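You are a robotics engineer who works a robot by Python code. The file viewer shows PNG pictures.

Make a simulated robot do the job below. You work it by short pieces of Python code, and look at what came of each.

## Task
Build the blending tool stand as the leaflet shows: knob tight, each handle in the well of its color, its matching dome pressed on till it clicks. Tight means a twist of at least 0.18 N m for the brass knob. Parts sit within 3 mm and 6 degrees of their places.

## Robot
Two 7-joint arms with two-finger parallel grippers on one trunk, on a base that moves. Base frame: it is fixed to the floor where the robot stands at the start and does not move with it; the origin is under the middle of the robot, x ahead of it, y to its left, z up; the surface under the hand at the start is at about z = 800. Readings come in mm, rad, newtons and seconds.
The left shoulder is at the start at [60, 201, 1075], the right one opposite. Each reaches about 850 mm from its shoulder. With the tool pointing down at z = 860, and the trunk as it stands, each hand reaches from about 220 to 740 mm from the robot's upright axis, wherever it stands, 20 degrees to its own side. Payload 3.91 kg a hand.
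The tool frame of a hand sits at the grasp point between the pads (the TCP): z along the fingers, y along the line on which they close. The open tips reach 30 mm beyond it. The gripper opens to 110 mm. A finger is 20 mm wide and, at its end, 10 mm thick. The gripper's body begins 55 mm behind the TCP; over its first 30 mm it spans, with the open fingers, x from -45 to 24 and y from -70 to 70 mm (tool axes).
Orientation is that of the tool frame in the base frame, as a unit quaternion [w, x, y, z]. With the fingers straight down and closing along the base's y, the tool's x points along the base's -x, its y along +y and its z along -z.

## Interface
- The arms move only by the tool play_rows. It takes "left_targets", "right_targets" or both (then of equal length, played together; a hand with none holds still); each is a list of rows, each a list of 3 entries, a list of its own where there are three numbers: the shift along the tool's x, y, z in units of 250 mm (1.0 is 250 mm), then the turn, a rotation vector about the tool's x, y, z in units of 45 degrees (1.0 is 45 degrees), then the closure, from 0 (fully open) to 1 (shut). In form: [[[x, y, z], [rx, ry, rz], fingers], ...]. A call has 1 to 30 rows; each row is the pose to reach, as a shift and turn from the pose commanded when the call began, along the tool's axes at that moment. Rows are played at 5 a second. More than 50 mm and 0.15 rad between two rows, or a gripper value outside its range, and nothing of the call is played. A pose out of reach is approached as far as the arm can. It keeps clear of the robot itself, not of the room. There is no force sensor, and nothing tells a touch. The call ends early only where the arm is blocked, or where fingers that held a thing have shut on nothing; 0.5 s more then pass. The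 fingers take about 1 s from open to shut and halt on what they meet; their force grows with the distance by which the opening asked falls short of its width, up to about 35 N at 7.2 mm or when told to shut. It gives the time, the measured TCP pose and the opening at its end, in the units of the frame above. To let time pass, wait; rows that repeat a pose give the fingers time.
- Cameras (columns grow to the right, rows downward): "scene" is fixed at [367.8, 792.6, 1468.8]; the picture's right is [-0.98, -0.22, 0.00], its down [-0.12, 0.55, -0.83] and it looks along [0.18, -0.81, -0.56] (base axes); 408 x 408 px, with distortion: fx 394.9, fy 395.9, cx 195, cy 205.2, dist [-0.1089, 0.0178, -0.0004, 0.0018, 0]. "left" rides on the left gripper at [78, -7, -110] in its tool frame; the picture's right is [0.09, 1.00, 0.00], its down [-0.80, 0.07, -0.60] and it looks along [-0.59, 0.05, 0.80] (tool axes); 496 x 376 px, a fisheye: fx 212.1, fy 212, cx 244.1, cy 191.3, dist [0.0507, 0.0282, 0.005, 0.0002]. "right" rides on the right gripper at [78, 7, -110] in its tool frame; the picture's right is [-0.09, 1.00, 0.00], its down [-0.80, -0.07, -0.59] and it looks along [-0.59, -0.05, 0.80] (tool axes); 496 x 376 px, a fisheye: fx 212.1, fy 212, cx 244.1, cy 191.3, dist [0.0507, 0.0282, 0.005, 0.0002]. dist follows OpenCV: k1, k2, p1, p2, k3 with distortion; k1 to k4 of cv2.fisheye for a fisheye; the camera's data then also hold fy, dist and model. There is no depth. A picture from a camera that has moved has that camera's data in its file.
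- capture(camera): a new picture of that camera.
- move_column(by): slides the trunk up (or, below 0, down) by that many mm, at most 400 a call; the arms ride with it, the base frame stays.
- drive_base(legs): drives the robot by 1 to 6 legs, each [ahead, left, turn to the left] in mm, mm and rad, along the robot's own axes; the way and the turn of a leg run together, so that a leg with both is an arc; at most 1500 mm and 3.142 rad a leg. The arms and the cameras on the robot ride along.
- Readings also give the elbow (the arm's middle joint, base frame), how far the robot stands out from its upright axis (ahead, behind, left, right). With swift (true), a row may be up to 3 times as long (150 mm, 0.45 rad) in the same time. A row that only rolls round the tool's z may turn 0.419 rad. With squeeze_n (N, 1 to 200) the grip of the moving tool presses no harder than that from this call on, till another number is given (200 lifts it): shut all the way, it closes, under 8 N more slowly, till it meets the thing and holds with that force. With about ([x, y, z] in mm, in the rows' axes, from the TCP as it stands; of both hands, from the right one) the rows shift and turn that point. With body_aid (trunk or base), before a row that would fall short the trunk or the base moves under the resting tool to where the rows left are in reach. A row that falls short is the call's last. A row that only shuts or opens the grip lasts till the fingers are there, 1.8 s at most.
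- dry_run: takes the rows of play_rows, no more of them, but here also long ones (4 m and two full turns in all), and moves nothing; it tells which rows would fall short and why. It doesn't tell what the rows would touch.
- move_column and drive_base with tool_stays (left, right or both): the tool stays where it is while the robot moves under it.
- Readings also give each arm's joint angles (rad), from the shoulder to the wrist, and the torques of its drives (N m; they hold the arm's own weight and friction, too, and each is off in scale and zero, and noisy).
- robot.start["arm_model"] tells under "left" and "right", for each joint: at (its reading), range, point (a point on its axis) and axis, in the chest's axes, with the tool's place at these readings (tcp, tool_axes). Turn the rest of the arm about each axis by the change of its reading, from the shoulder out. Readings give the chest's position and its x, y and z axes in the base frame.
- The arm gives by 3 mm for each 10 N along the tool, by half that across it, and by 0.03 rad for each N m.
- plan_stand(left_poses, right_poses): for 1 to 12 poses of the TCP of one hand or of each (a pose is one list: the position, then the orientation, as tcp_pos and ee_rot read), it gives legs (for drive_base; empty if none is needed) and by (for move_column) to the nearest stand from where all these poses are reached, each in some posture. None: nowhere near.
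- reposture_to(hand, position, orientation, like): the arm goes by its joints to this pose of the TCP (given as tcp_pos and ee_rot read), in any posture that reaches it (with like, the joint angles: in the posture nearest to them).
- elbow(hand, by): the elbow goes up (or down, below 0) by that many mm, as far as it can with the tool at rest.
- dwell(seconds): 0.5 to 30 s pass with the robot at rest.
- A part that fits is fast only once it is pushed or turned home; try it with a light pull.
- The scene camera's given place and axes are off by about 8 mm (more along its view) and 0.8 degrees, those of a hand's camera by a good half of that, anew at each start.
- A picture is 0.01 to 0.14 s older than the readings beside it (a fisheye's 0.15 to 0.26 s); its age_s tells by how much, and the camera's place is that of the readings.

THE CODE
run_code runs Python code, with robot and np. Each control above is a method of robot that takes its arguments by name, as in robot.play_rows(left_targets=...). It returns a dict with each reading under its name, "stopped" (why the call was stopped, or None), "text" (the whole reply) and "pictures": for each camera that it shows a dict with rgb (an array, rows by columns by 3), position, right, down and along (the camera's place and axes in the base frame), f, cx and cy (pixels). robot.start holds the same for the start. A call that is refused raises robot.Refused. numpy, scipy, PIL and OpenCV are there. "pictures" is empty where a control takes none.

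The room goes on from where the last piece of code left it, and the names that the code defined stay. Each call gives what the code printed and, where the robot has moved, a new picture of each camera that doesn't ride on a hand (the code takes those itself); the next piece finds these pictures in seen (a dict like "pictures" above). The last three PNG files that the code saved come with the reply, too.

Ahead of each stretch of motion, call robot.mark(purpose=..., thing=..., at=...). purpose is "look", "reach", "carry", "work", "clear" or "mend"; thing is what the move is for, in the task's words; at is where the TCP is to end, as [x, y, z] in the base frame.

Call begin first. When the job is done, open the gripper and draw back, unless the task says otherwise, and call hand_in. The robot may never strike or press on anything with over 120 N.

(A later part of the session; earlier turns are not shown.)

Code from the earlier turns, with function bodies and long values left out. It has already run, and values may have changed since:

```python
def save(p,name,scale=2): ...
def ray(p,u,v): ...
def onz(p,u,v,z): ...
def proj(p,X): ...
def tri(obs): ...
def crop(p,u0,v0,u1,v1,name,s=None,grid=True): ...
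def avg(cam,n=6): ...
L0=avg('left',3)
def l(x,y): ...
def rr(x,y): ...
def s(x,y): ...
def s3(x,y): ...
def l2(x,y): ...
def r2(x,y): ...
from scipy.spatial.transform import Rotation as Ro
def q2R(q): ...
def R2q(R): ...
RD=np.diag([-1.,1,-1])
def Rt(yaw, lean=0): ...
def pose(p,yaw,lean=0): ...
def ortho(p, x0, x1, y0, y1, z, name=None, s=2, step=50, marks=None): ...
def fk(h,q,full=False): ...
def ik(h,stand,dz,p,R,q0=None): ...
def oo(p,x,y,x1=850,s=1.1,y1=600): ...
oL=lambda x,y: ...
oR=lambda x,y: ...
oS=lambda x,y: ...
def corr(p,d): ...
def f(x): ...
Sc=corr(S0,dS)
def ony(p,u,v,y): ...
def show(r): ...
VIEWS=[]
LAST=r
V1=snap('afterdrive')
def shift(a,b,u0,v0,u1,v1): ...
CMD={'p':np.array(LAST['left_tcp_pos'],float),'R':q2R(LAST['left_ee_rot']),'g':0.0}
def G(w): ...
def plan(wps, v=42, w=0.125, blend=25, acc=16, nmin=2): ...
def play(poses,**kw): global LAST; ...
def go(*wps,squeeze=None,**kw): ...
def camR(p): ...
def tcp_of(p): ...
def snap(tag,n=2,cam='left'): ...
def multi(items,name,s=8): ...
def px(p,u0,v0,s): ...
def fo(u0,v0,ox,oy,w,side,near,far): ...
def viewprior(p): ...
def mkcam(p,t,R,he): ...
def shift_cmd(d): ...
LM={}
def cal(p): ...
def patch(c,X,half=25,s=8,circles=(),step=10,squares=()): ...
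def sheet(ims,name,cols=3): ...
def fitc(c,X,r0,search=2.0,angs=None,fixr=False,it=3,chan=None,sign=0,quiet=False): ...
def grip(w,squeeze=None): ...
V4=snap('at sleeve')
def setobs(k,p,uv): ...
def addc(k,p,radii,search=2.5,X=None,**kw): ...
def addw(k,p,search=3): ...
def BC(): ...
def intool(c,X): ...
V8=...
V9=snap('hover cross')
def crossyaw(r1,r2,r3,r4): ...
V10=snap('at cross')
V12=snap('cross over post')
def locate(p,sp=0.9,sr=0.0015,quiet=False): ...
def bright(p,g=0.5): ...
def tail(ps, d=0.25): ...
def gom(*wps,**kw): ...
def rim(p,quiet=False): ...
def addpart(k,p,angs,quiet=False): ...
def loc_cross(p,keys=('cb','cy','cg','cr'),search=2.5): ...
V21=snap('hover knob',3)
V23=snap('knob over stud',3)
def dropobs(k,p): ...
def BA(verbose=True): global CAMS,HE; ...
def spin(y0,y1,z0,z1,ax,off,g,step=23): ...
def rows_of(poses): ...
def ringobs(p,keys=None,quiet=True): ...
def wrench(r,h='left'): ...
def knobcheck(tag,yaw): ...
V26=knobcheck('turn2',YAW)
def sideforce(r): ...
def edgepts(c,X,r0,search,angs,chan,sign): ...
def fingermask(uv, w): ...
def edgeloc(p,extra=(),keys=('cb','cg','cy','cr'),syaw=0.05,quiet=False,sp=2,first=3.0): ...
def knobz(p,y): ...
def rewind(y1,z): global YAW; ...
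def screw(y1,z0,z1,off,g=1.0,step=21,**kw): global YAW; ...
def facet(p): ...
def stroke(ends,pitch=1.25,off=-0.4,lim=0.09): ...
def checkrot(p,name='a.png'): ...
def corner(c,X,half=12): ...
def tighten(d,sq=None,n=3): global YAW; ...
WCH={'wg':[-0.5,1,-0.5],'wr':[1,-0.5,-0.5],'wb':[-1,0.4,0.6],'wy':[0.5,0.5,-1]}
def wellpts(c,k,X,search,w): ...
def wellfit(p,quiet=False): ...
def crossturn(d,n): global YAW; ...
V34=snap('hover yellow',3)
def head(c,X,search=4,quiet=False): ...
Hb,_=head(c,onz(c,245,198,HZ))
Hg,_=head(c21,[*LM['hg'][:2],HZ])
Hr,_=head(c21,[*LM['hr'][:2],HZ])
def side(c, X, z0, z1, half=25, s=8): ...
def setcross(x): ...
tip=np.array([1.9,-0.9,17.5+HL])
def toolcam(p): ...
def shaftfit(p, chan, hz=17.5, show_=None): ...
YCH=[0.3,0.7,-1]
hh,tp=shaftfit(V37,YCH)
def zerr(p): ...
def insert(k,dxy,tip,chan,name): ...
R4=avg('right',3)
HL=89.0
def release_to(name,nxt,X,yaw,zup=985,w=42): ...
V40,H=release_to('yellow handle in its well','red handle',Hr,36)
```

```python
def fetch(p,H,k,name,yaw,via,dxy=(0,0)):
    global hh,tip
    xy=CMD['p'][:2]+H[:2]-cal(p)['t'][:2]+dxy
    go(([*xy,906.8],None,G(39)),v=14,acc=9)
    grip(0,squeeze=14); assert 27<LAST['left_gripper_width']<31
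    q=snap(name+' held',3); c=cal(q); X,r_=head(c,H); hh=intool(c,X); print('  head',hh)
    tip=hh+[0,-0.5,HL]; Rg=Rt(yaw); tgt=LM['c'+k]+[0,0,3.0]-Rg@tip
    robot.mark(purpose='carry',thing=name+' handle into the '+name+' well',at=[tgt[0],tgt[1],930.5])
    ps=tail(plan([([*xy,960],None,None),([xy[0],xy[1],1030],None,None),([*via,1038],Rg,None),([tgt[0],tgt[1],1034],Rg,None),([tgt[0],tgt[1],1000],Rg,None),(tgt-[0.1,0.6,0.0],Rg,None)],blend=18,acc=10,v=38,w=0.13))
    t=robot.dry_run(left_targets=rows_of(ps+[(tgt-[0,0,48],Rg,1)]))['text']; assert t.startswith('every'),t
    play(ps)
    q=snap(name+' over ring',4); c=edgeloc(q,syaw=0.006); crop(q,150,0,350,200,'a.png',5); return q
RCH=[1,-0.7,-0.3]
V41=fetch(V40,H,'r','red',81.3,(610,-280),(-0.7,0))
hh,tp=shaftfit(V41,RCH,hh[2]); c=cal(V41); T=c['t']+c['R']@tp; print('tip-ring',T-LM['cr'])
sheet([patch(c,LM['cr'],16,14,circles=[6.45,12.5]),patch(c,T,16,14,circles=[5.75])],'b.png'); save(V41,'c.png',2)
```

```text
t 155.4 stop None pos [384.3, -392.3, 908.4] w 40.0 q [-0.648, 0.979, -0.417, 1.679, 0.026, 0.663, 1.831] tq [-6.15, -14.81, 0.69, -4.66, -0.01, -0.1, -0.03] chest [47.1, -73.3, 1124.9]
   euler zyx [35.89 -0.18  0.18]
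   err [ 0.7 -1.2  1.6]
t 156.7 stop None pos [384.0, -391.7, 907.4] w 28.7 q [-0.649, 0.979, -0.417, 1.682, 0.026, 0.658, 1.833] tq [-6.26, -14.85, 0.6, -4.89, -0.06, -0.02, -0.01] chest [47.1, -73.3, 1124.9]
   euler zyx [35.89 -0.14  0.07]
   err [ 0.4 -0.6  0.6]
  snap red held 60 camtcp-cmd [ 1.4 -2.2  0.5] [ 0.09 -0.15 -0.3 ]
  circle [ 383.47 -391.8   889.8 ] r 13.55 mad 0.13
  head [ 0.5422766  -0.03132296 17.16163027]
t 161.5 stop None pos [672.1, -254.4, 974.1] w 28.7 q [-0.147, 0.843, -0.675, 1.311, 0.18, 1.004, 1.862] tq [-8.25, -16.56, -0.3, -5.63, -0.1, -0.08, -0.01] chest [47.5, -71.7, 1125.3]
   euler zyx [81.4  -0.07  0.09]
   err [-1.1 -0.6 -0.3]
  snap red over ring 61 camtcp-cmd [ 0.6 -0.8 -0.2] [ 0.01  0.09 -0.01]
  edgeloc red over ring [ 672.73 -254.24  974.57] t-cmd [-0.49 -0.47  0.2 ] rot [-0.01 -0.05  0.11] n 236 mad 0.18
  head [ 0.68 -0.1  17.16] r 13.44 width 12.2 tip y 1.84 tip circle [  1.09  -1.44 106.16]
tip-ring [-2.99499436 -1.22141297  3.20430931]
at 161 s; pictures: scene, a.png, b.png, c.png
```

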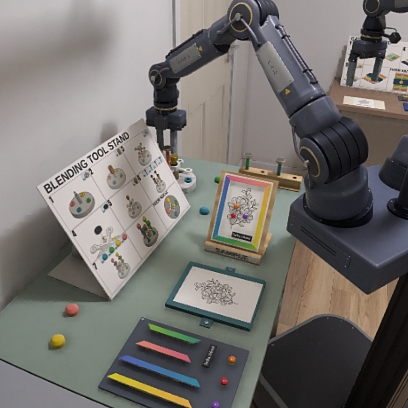

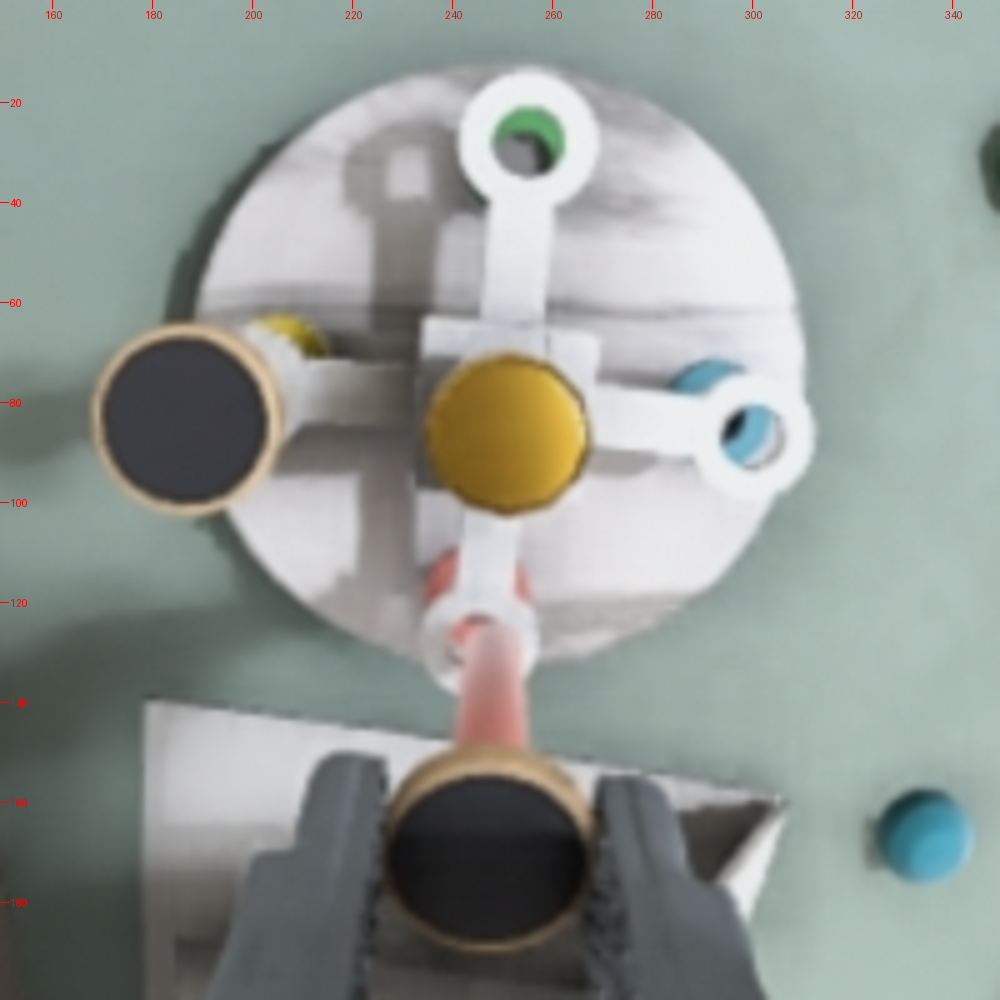

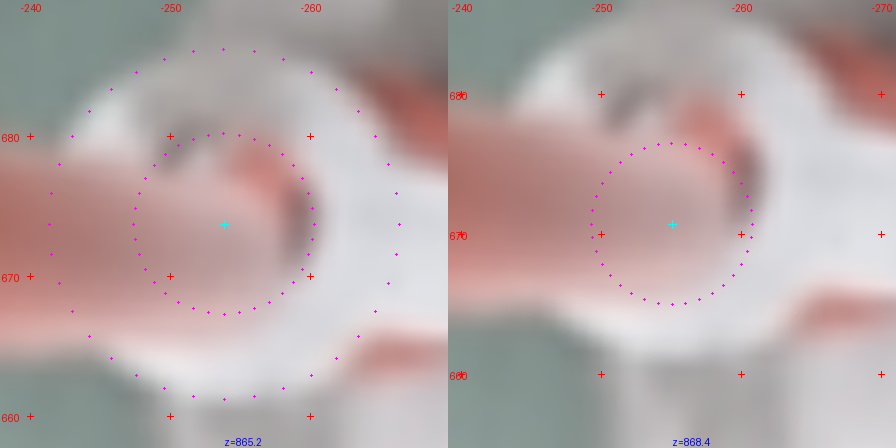

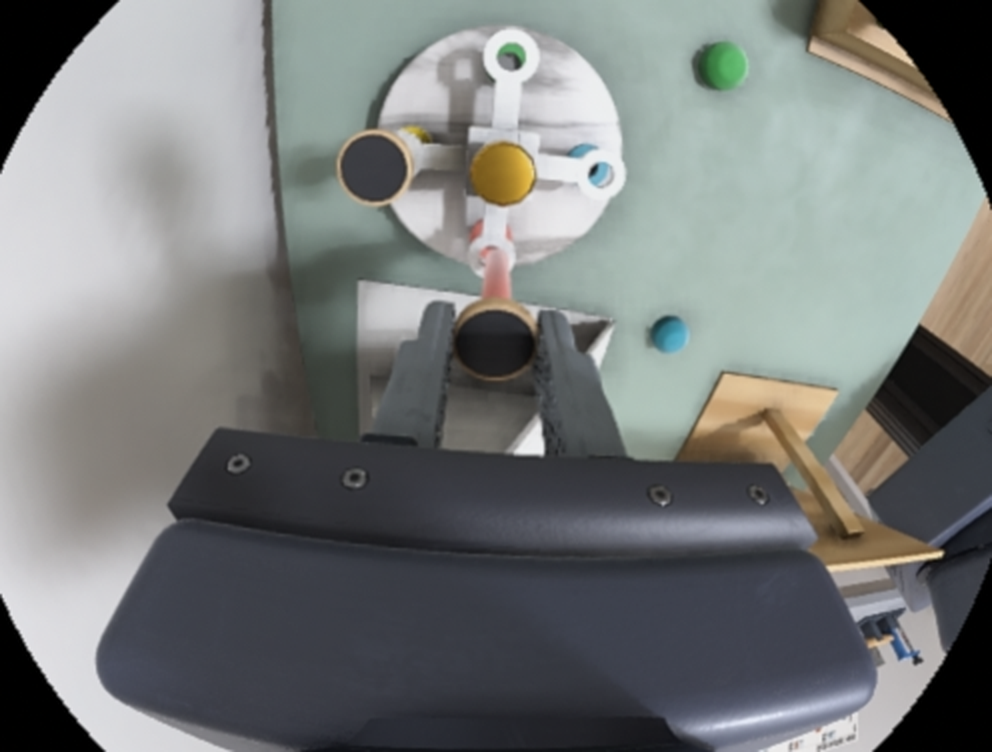

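```python
def insert(k,tip,name,right=True):
    c=cal(VIEWS[-1]); R0_=CMD['R']; T=c['t']+c['R']@tip; Tc=CMD['p']+R0_@tip; off=T-Tc
    a=c['R']@(tip-hh); a/=np.linalg.norm(a); w=np.cross(a,[0,0,-1.])*(1 if right else 0); R_=Ro.from_rotvec(w).as_matrix()@R0_; print('  lean',np.degrees(w).round(2),'tip-ring',(T-LM['c'+k]).round(2))
    xy=LM['c'+k][:2].copy(); P_=lambda z:(np.r_[xy,z]-off-R_@tip,R_,1.0)
    big=np.linalg.norm((T-LM['c'+k])[:2])>1.0
    play([P_(z) for z in ([T[2]-0.3,867.0] if big else [867.0])+[864.5,861.5,859.3,859]])
    p=snap(name+' in ring',3); p['contact']=True; c=edgeloc(p,syaw=0.006); h,r_=head(toolcam(p),RD@hh,2,True); print('  head shift',(RD@h-hh).round(2),'zerr',round(zerr(p),1),'side',sideforce(LAST).round(1))
    T=c['t']+c['R']@tip
    if zerr(p)>2.8 or T[2]>861 or np.linalg.norm(RD@h-hh)>0.6: print('CHECK'); return False
    e=(T-LM['w'+k])[:2]; print('  tip-well',e.round(2)); xy=xy-np.clip(e*0.7,-0.8,0.8)
    play([P_(z) for z in [854,846,838,833,830,827,824.5,823.3,823.1]])
    p=snap(name+' in well',3); p['contact']=True; c=edgeloc(p,syaw=0.006); h,r_=head(toolcam(p),RD@hh,3,True); print('  head shift',(RD@h-hh).round(2),r_,'zerr',round(zerr(p),1),'side',sideforce(LAST).round(1),'head top',(c['t']+c['R']@(RD@h)).round(1))
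    crop(p,150,0,350,200,'a.png',5); return True
hh=RD@head(toolcam(V41),[-1,0,-16.5])[0]; c=cal(V41); tip=intool(c,[670.8,-254.4,c['t'][2]-105.5]); print(hh,tip)
print(head(c,[*LM['wy'][:2],913]))
insert('r',tip,'red')
```

```text
circle [ -1.08  -0.15 -16.5 ] r 13.37 mad 0.07
[ 1.08441235 -0.1466924  16.5       ] [  0.47382326   1.89449041 105.49968924]
  circle [ 716.09 -311.14  913.  ] r 13.24 mad 0.06
(array([ 716.08806987, -311.13550454,  913.        ]), np.float64(13.243953128298427))
  lean [-0.6  -1.23 -0.  ] tip-ring [-2.96 -0.61  3.87]
t 162.9 stop None pos [674.0, -252.7, 964.0] w 28.7 q [-0.141, 0.845, -0.67, 1.34, 0.187, 0.946, 1.854] tq [-6.82, -16.57, 0.07, -5.81, 0.05, -0.13, -0.03] chest [47.5, -71.7, 1125.3]
   euler zyx [81.24  0.32 -1.08]
   err [ 0.1 -0.6 -0.3]
  snap red in ring 62 camtcp-cmd [ 0.3 -0.9  1.1] [ 0.05  0.24 -0.05]
  edgeloc red in ring [ 674.04 -253.08  965.29] t-cmd [ 0.14 -1.01  0.98] rot [-0.   -0.04  0.14] n 237 mad 0.17
  head shift [-0.02 -0.04  0.  ] zerr 0.4 side [ 0.2 -0.8]
  tip-well [-0.5  -0.55]
t 165.0 stop None pos [674.2, -252.1, 929.2] w 28.7 q [-0.101, 0.904, -0.648, 1.351, 0.209, 0.871, 1.836] tq [-8.28, -16.03, -0.1, -4.83, -0.09, -0.04, 0.01] chest [47.5, -71.7, 1125.4]
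   euler zyx [81.4   0.39 -1.33]
   err [-0.1 -0.4  0.8]
  snap red in well 63 camtcp-cmd [ 0.9  0.5 -0.8] [ 0.01  0.13 -0.03]
  edgeloc red in well [ 674.27 -252.06  929.41] t-cmd [ 0.01 -0.38  1.  ] rot [-0.   -0.04  0.03] n 249 mad 0.15
  head shift [-0.09 -0.09  0.  ] 13.472625049715667 zerr -0.0 side [0.1 0.1] head top [ 674.7 -253.2  912.9]
at 165 s; pictures: scene, a.png
```

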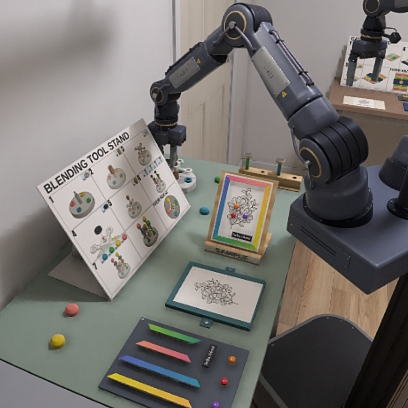

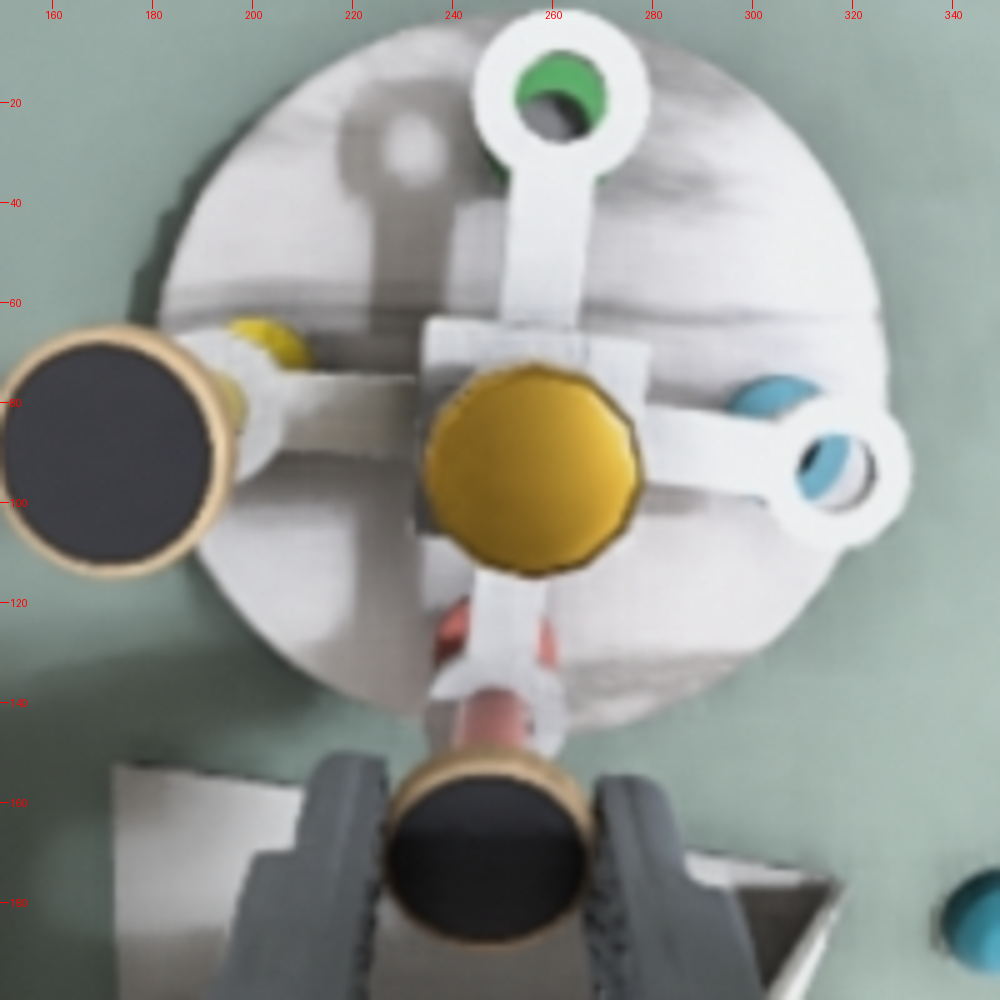

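```python
V44,H=release_to('red handle in its well','green handle',Hg+[1,0,0],36)
assert np.linalg.norm(H-Hg)<5
GCH=[-0.6,1,-0.4]
V45=fetch(V44,H,'g','green',36,(600,-365),(-0.5,0))
hh,tp=shaftfit(V45,GCH,hh[2]); c=edgeloc(V45,keys=('cb','cg'),syaw=0.004); T=c['t']+c['R']@tp; print('tip-ring',T-LM['cg'])
sheet([patch(c,LM['cg'],16,14,circles=[6.45,12.5]),patch(c,T,16,14,circles=[5.75])],'b.png'); save(V45,'a.png',2)
S7=avg('scene',3); crop(S7,150,115,210,190,'c.png',10)
```

```text
t 165.9 stop None pos [673.9, -251.0, 929.8] w 41.5 q [-0.103, 0.902, -0.649, 1.351, 0.208, 0.874, 1.836] tq [-7.42, -16.53, 0.01, -5.57, -0.06, -0.06, 0.0] chest [47.5, -71.7, 1125.3]
   euler zyx [81.4   0.24 -1.16]
   err [-0.4  0.7  0.4]
t 169.5 stop None pos [436.4, -399.8, 940.6] w 44.6 q [-0.576, 0.932, -0.449, 1.562, 0.03, 0.798, 1.731] tq [-6.34, -15.87, 0.74, -5.64, -0.11, 0.06, -0.05] chest [46.0, -74.1, 1125.6]
   euler zyx [36.    0.11  0.04]
   err [0.2 0.7 0.6]
  snap hover green handle 64 camtcp-cmd [-0.  -0.   0.8] [ 0.06  0.14 -0.1 ]
  circle [ 436.87 -400.23  889.8 ] r 13.26 mad 0.05
t 171.1 stop None pos [436.0, -400.0, 907.7] w 38.3 q [-0.545, 1.002, -0.435, 1.559, 0.042, 0.731, 1.723] tq [-6.76, -16.08, 0.49, -5.06, -0.09, 0.02, -0.04] chest [46.0, -74.1, 1125.6]
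   euler zyx [36.    0.07  0.14]
   err [-0.4  0.3  0.9]
t 172.1 stop None pos [435.9, -400.3, 908.2] w 28.7 q [-0.545, 1.0, -0.435, 1.559, 0.042, 0.73, 1.723] tq [-6.88, -15.12, 0.57, -4.86, -0.06, -0.03, 0.0] chest [45.9, -74.0, 1125.6]
   euler zyx [36.   -0.04  0.11]
   err [-0.5  0.   1.4]
  snap green held 65 camtcp-cmd [ 0.2 -0.2  0.7] [ 0.03  0.05 -0.06]
  circle [ 435.91 -400.64  889.8 ] r 13.33 mad 0.1
  head [ 0.49920793 -0.01515129 17.29610565]
t 175.6 stop None pos [658.6, -353.2, 975.0] w 28.7 q [-0.134, 0.976, -0.469, 1.047, 0.042, 1.126, 1.323] tq [-8.23, -18.86, 0.47, -6.44, -0.06, -0.07, -0.04] chest [46.6, -73.1, 1123.7]
   euler zyx [36.    0.07  0.14]
   err [-0.5 -0.6  0.5]
  snap green over ring 66 camtcp-cmd [ 1.4  0.5 -0.6] [-0.06  0.16 -0.13]
  edgeloc green over ring [ 659.49 -352.96  974.96] t-cmd [ 0.43 -0.36  0.42] rot [-0.    0.01  0.  ] n 132 mad 0.23
  head [ 0.5  -0.01 17.3 ] r 13.36 width 11.7 tip y 0.39 tip circle [  1.74   0.57 106.3 ]
  edgeloc green over ring [ 659.49 -352.97  974.94] t-cmd [ 0.43 -0.36  0.4 ] rot [-0.    0.01 -0.01] n 113 mad 0.22
tip-ring [-1.36166653 -0.95478469  3.40650191]
at 176 s; pictures: scene, b.png, a.png, c.png
```

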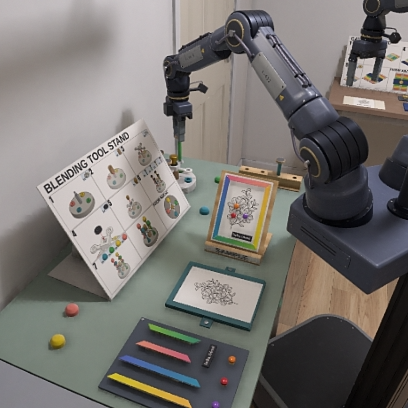

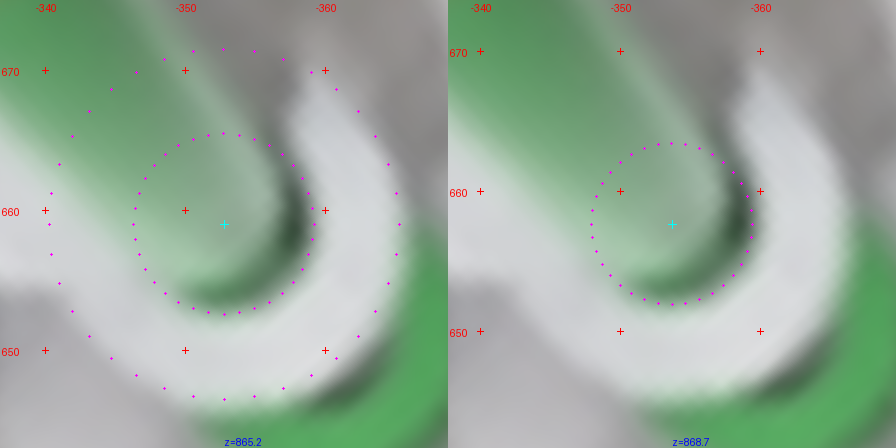

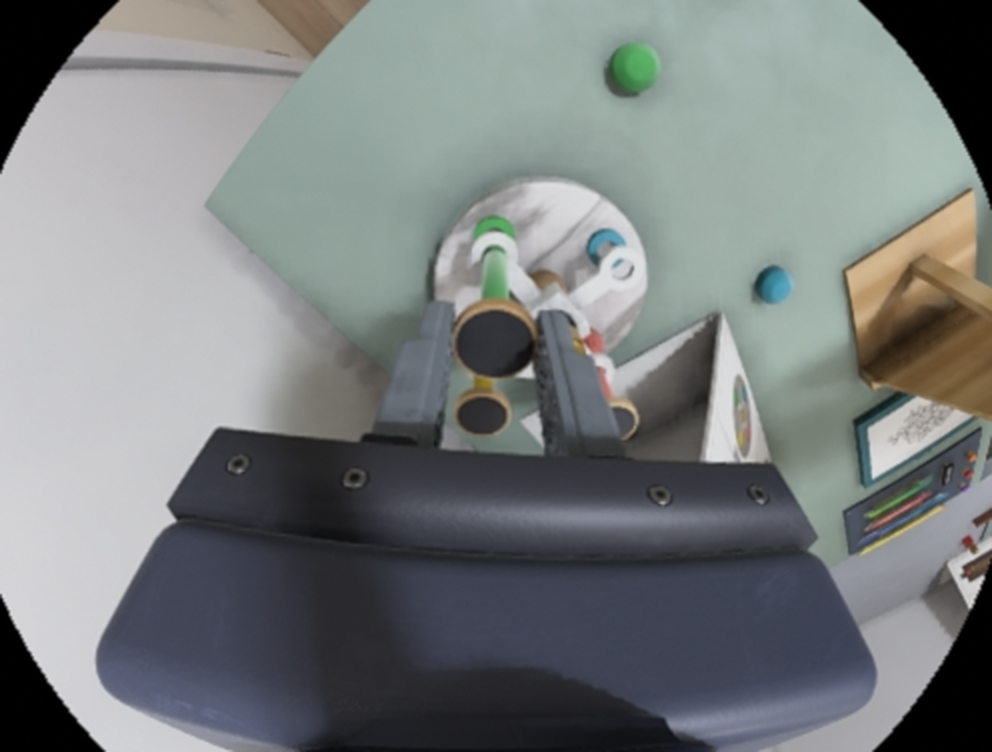

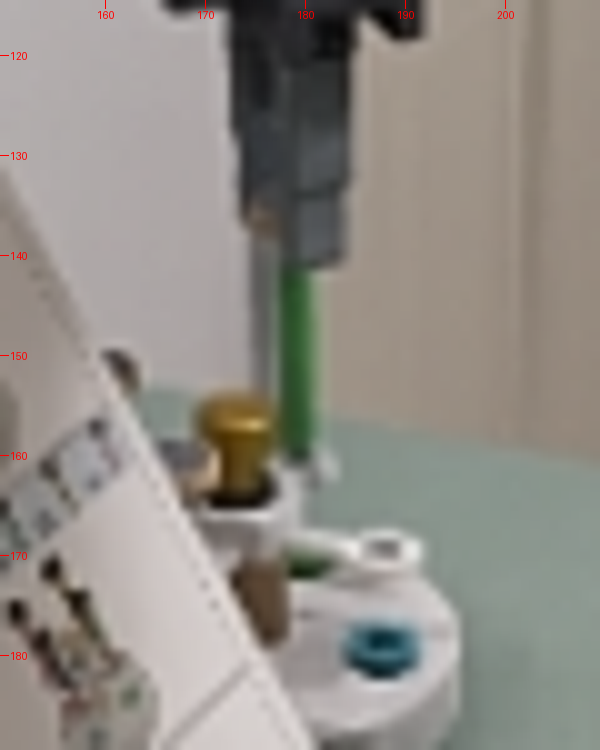

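```python
tip=np.array([0.45,0.4,106.3])
_edgeloc=edgeloc; EK={'keys':('cb','cg')}
def edgeloc(p,**kw):
    kw={**EK,**kw}; return _edgeloc(p,**kw)
insert('g',tip,'green',right=False)
```

```text
lean [-0. -0. -0.] tip-ring [-0.32 -0.19  3.4 ]
t 176.8 stop None pos [659.7, -353.0, 965.1] w 28.7 q [-0.129, 0.988, -0.468, 1.054, 0.045, 1.103, 1.323] tq [-9.02, -17.99, 0.27, -6.31, -0.15, 0.04, 0.0] chest [46.6, -73.1, 1123.7]
   euler zyx [36.    0.11  0.04]
   err [ 0.3 -0.6  0.2]
  snap green in ring 67 camtcp-cmd [1.6 0.1 1.1] [-0.05  0.02 -0.06]
  edgeloc green in ring [ 660.02 -351.74  964.84] t-cmd [ 0.63  0.68 -0.06] rot [-0.    0.01  0.29] n 126 mad 0.18
  head shift [ 0.02 -0.01  0.  ] zerr 0.7 side [0.  0.5]
  tip-well [-0.13  0.73]
t 178.9 stop None pos [660.3, -351.5, 930.0] w 28.7 q [-0.103, 1.044, -0.459, 1.059, 0.054, 1.038, 1.318] tq [-9.16, -18.0, 0.54, -5.36, 0.04, -0.06, -0.01] chest [46.6, -73.1, 1123.7]
   euler zyx [36.   -0.04  0.11]
   err [0.8 1.4 1. ]
  snap green in well 68 camtcp-cmd [ 2.  -0.6  1.6] [ 0.07  0.14 -0.12]
  edgeloc green in well [ 660.   -352.56  929.88] t-cmd [0.53 0.37 0.88] rot [-0.    0.    0.11] n 113 mad 0.17
  head shift [0.03 0.01 0.  ] 13.335167907215352 zerr 1.3 side [-0.2 -0.5] head top [ 659.5 -352.9  912.6]
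at 179 s; pictures: scene, a.png
```

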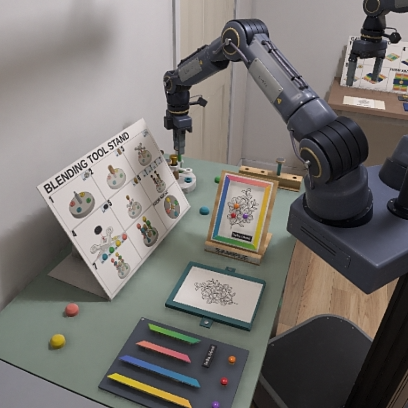

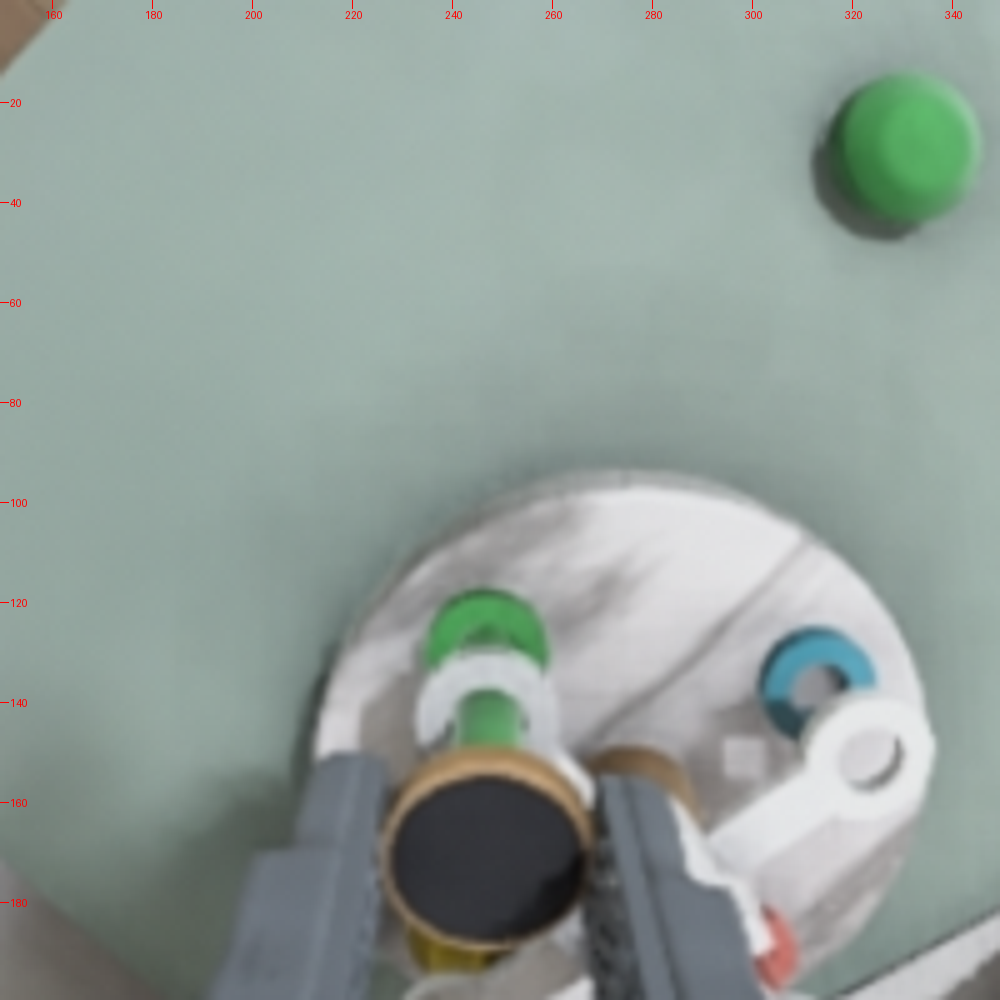

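```python
EK={'keys':('cb',),'sp':0.9}
V48,H=release_to('green handle in its well','blue handle',Hb+[-1,-0.5,0],8)
assert np.linalg.norm(H-Hb)<5
BCH=[-1,0.5,0.5]
V49=fetch(V48,H,'b','blue',-8.7,(570,-310),(-0.7,0))
hh,tp=shaftfit(V49,BCH,hh[2]); c=edgeloc(V49,syaw=0.003); T=c['t']+c['R']@np.array([hh[0],tp[1],tp[2]]); print('tip-ring',T-LM['cb'])
sheet([patch(c,LM['cb'],16,14,circles=[6.45,12.5]),patch(c,T,16,14,circles=[5.75])],'b.png'); save(V49,'a.png',2)
S7=avg('scene',3); crop(S7,150,115,210,190,'c.png',10)
```

```text
t 179.7 stop None pos [660.3, -351.4, 930.1] w 42.6 q [-0.105, 1.044, -0.459, 1.061, 0.052, 1.038, 1.318] tq [-8.51, -19.06, 0.6, -6.43, -0.04, -0.01, 0.0] chest [46.6, -73.1, 1123.7]
   euler zyx [36.   -0.04  0.11]
   err [0.8 1.5 0.1]
t 182.6 stop None pos [328.9, -380.7, 941.1] w 42.6 q [-0.742, 0.874, -0.344, 1.782, -0.07, 0.686, 1.538] tq [-4.93, -14.2, 1.18, -4.94, -0.07, -0.06, -0.01] chest [46.1, -73.1, 1124.9]
   euler zyx [8.02 0.11 0.12]
   err [-1.   1.9  1.1]
  snap hover blue handle 69 camtcp-cmd [1.3 1.6 1.3] [ 0.09  0.23 -0.09]
  circle [ 329.52 -384.11  889.8 ] r 13.18 mad 0.1
t 183.8 stop None pos [327.1, -385.0, 907.5] w 39.7 q [-0.717, 0.96, -0.332, 1.772, -0.058, 0.609, 1.536] tq [-5.86, -14.76, 1.06, -4.62, -0.04, -0.12, -0.03] chest [46.1, -73.2, 1124.9]
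   euler zyx [8.02 0.1  0.24]
   err [-1.7 -0.4  0.7]
t 185.0 stop None pos [326.8, -385.0, 907.9] w 28.7 q [-0.719, 0.96, -0.333, 1.773, -0.058, 0.607, 1.536] tq [-5.14, -14.41, 0.98, -4.39, -0.06, -0.02, 0.01] chest [46.0, -73.1, 1124.9]
   euler zyx [8.02 0.11 0.01]
   err [-2.  -0.4  1.1]
  snap blue held 70 camtcp-cmd [-1.3  0.8  0.8] [ 0.03  0.08 -0.13]
  circle [ 330.16 -384.45  889.8 ] r 13.29 mad 0.08
  head [-1.8679578  -0.15265191 17.27004981]
t 189.5 stop None pos [615.0, -296.0, 976.2] w 28.7 q [-0.115, 0.761, -0.358, 1.421, -0.126, 0.944, 0.63] tq [-7.63, -16.36, 1.21, -5.93, -0.1, -0.06, 0.02] chest [47.2, -71.9, 1124.0]
   euler zyx [-8.49  0.11 -0.01]
   err [-0.1 -0.4  1.7]
  snap blue over ring 71 camtcp-cmd [0.3 0.1 0.7] [0.07 0.02 0.24]
  edgeloc blue over ring [ 615.36 -295.18  973.87] t-cmd [ 0.3   0.39 -0.59] rot [0.01 0.   0.  ] n 59 mad 0.23
  head [-1.88 -0.18 17.27] r 13.31 width 10.85 tip y 1.7 tip circle [ -0.11  -0.5  106.27]
  edgeloc blue over ring [ 615.37 -295.18  973.88] t-cmd [ 0.3   0.39 -0.58] rot [0.01 0.   0.  ] n 59 mad 0.23
tip-ring [0.49573978 2.16030091 2.41538915]
at 190 s; pictures: scene, b.png, a.png, c.png
```

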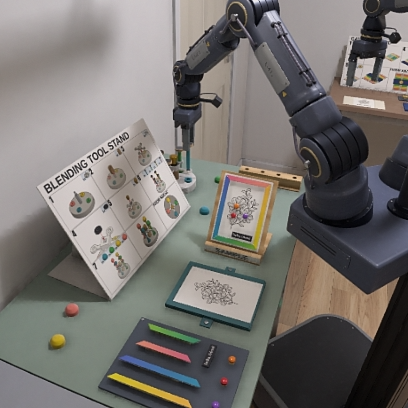

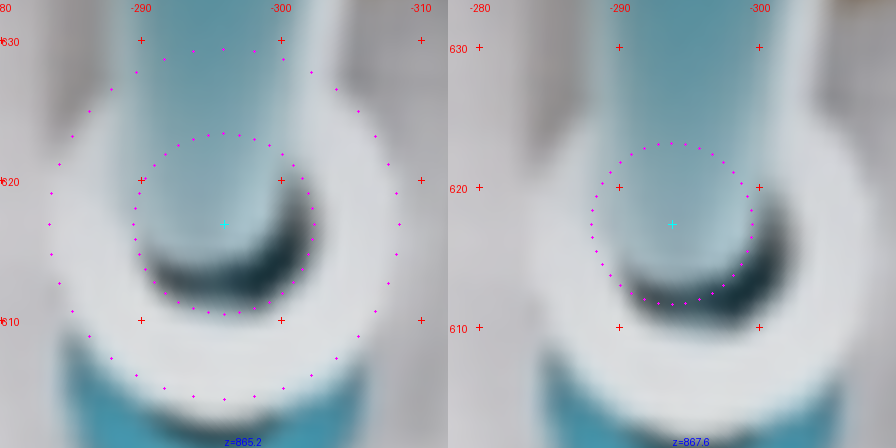

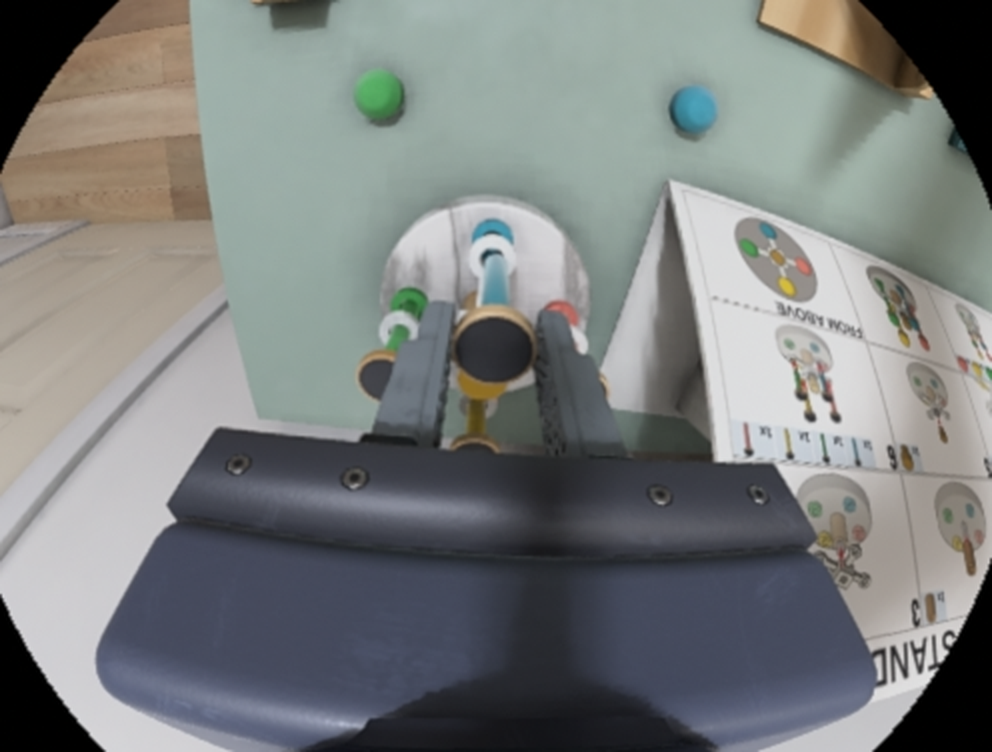

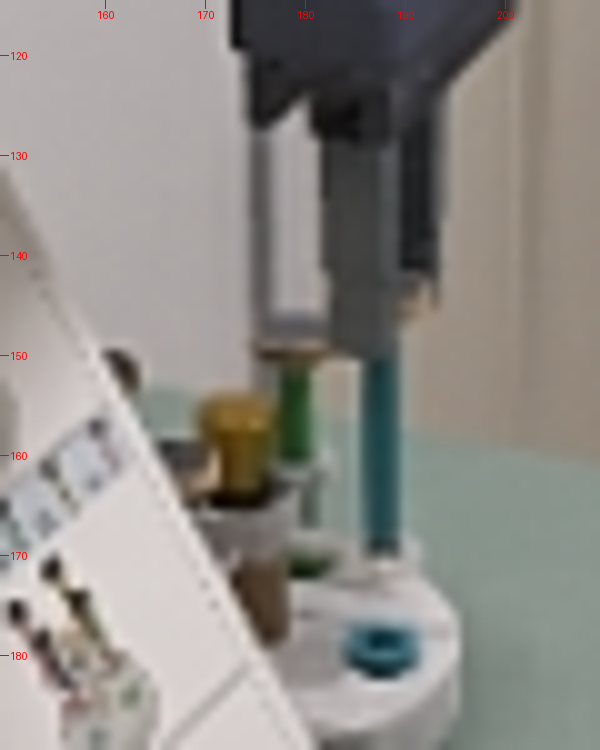

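```python
tip=np.array([-2.3,1.6,106.0])
insert('b',tip,'blue')
```

```text
lean [-1.12  0.41  0.  ] tip-ring [0.9  2.   2.69]
t 190.9 stop None pos [612.6, -295.9, 966.5] w 28.7 q [-0.099, 0.768, -0.346, 1.436, -0.115, 0.909, 0.613] tq [-6.48, -15.28, 1.46, -6.18, 0.12, 0.05, -0.04] chest [47.2, -71.9, 1124.0]
   euler zyx [-8.83  0.27 -0.94]
   err [-2.3 -0.4  0.9]
  snap blue in ring 72 camtcp-cmd [ 0.4 -0.2  1.1] [ 0.14  0.03 -0.26]
  edgeloc blue in ring [ 614.48 -295.34  965.11] t-cmd [-0.44  0.15 -0.49] rot [ 0. -0.  0.] n 66 mad 0.24
  head shift [ 0.06 -0.01  0.  ] zerr 1.0 side [-1.  -0.6]
  tip-well [-1.37 -0.35]
t 192.8 stop None pos [615.0, -295.2, 931.7] w 28.7 q [-0.065, 0.834, -0.337, 1.442, -0.106, 0.834, 0.602] tq [-8.03, -16.21, 0.92, -5.25, -0.14, -0.05, 0.01] chest [47.2, -71.9, 1124.0]
   euler zyx [-8.84  0.38 -1.06]
   err [-0.7  0.1  2. ]
  snap blue in well 73 camtcp-cmd [ 1.  -0.6 -0.4] [ 0.11 -0.01 -0.22]
  edgeloc blue in well [ 616.48 -294.43  930.01] t-cmd [0.76 0.82 0.31] rot [ 0.01 -0.    0.  ] n 42 mad 0.21
  head shift [ 0.14 -0.01  0.  ] 13.280700750560415 zerr 0.8 side [0.4 0.2] head top [ 618.  -295.2  912.7]
at 193 s; pictures: scene, a.png
```

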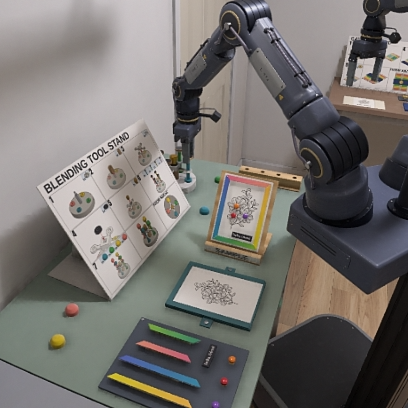

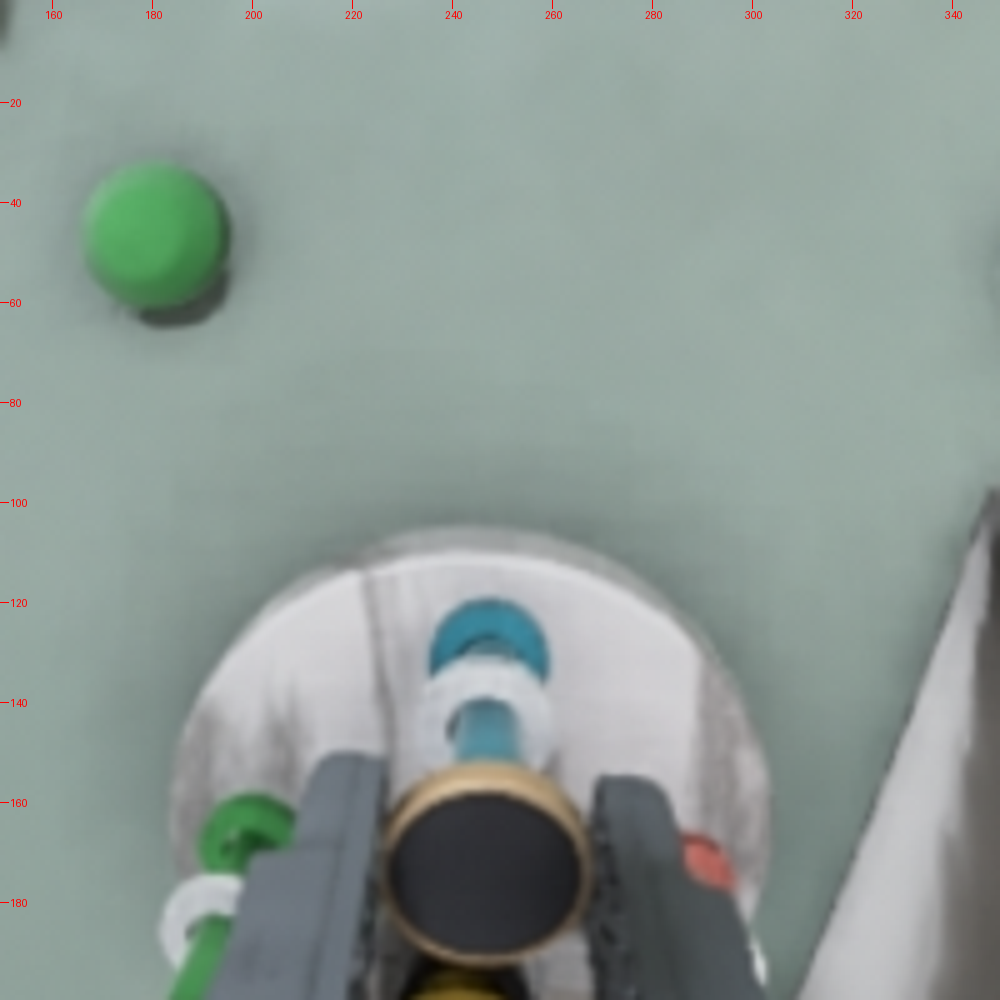

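```python
DG,_=fitc(cal(V21),[525,-358.6,802],15,3,chan=GCH,sign=-1); fitc(cal(VIEWS[-1]),DG,15,3,chan=GCH,sign=-1); fitc(cal(V49),DG,15,3,chan=GCH,sign=-1)
DB,_=fitc(cal(V49),[539,-164.5,802],15,3,chan=BCH,sign=-1); fitc(cal(V12),DB,15,3,chan=BCH,sign=-1)
print('easel',tri([(cal(L0),232/2-.5,360/2-.5),(cal(V1),748/2-.5,188/2-.5),(cal(V41),941/2-.5,553/2-.5),(cal(V34),887/2-.5,618/2-.5)]))
print('easel near',tri([(cal(L0),230/2-.5,184/2-.5),(Sc,836/3-.5,545/3-.5)]))
print('easel foot',onz(cal(V41),722/2-.5,372/2-.5,803),onz(cal(V41),837/2-.5,387/2-.5,803))
DY=onz(Sc,30+222/8-.5,290+410/8-.5,806); DRd=onz(Sc,30+335/8-.5,290+158/8-.5,806); Wsc=onz(Sc,30+672/8-.5,290+259/8-.5,804); print(DY,DRd,Wsc)
sheet([side(cal(V9),DG,780,835,25,8),side(cal(V10),DG,780,835,25,8),side(cal(V23),DG,780,835,25,8),side(cal(V26),DB,780,835,25,8),side(Sc,DY,780,835,25,8),side(Sc,DB,780,835,25,8)],'a.png')
```

```text
circle [ 524.08 -358.91  802.  ] r 15.05 mad 0.14
  circle [ 525.35 -359.32  802.  ] r 14.72 mad 0.19
  circle [ 524.65 -359.59  802.  ] r 14.7 mad 0.25
  circle [ 539.01 -163.69  802.  ] r 14.53 mad 0.28
  circle [ 539.3  -161.91  802.  ] r 14.69 mad 0.35
easel (array([ 459.94583454, -120.60773905,  999.95961815]), [29.7, 14.4, 39.9, 12.2])
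easel near (array([334.56105935, -70.08839763, 985.97942435]), [1.5, 1.5])
easel foot [ 481.13875536 -126.37787767  803.        ] [ 337.74109145 -101.47226347  803.        ]
[741.98976199 360.72935507 806.        ] [750.62330882 275.77559171 806.        ] [646.990884   286.23641505 804.        ]
at 193 s; pictures: a.png
```

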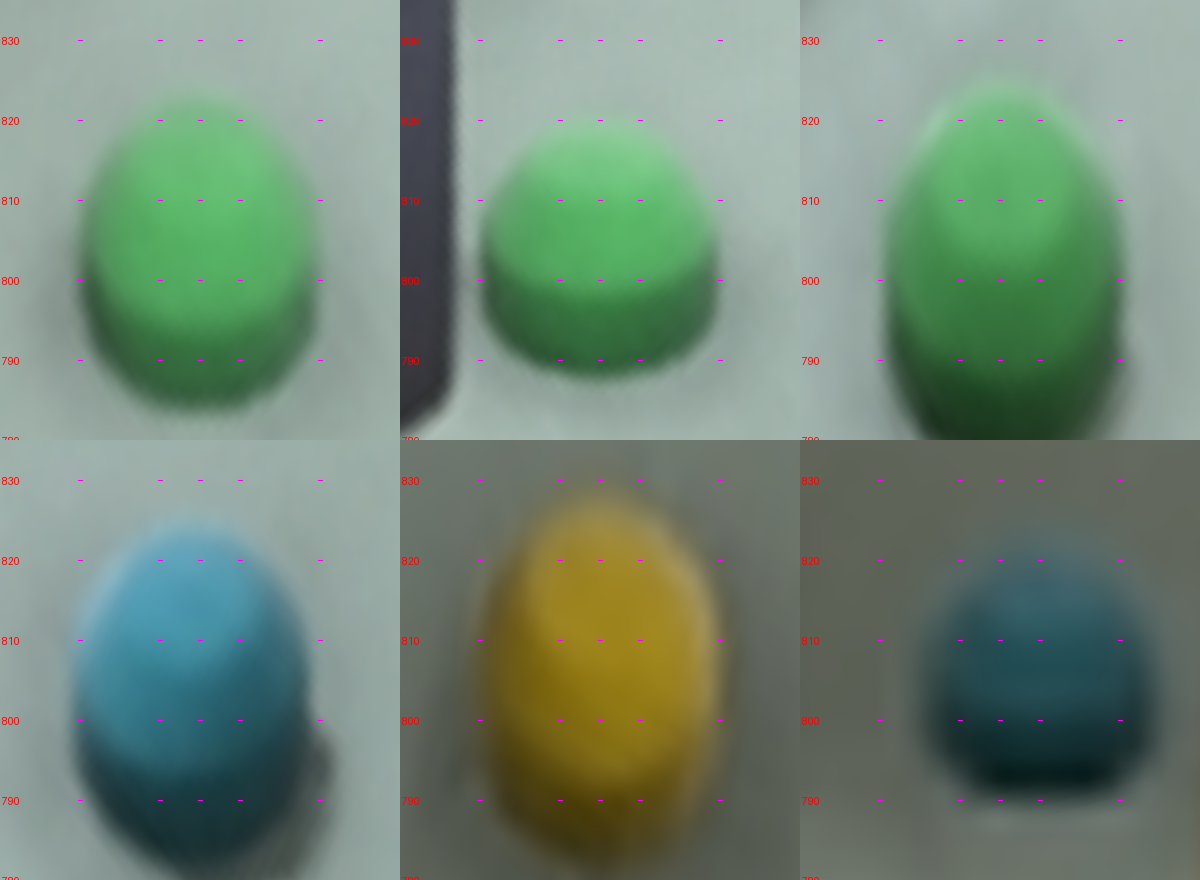

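```python
print('easel',tri([(cal(L0),232/2-.5,360/2-.5),(cal(V1),748/2-.5,188/2-.5),(Sc,672/3-.5,512/3-.5)]))
print('easel near',tri([(cal(L0),230/2-.5,184/2-.5),(Sc,836/3-.5,545/3-.5),(cal(V41),941/2-.5,553/2-.5)]))
robot.mark(purpose='clear',thing='blue handle in its well',at=[*CMD['p'][:2],985])
play([(CMD['p']+[0,0,0.6],CMD['R'],G(44))]*2)
assert LAST['left_gripper_width']>36
gom(([CMD['p'][0]+0.3,CMD['p'][1]-0.5,990],Rt(-8.7),None),v=26,acc=14)
V52=snap('handles placed',3); save(V52,'b.png',2)
robot.mark(purpose='reach',thing='green dome',at=[DG[0],DG[1],831])
gom(([545,-350,965],Rt(28),None),([524.6,-359.3,925],Rt(36),None),([524.6,-359.3,868],Rt(36),None),blend=25)
V53=snap('hover green dome',3); save(V53,'a.png',2)
```

```text
easel (array([ 478.72552811, -102.75961189,  984.50852752]), [3.1, 2.6, 5.3])
easel near (array([335.09562828, -73.7280469 , 981.84523767]), [1.7, 2.5, 1.2])
t 193.8 stop None pos [615.4, -295.4, 930.2] w 43.6 q [-0.066, 0.833, -0.339, 1.442, -0.106, 0.836, 0.602] tq [-7.23, -16.72, 1.19, -5.6, -0.04, 0.01, -0.02] chest [47.2, -71.9, 1124.0]
   euler zyx [-8.83  0.27 -0.94]
   err [-0.3 -0.1 -0.1]
t 195.1 stop None pos [615.3, -297.3, 990.4] w 43.6 q [-0.126, 0.737, -0.356, 1.41, -0.126, 0.976, 0.621] tq [-7.34, -15.73, 1.03, -6.2, -0.09, 0.04, -0.01] chest [47.2, -71.9, 1124.0]
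   euler zyx [-8.95  0.1  -0.24]
   err [-0.7 -1.5  0.4]
  snap handles placed 74 camtcp-cmd [ 0.4 -1.8  0.7] [-0.4   0.03 -0.31]
t 197.7 stop None pos [524.3, -358.3, 869.3] w 43.6 q [-0.342, 1.045, -0.482, 1.504, 0.108, 0.674, 1.468] tq [-6.84, -16.48, 0.15, -4.8, -0.12, 0.04, -0.05] chest [46.9, -72.2, 1124.0]
   euler zyx [36.    0.14 -0.07]
   err [-0.3  1.   1.3]
  snap hover green dome 75 camtcp-cmd [ 0.4 -0.5  0. ] [-0.07  0.13 -0.11]
at 198 s; pictures: scene, b.png, a.png
```

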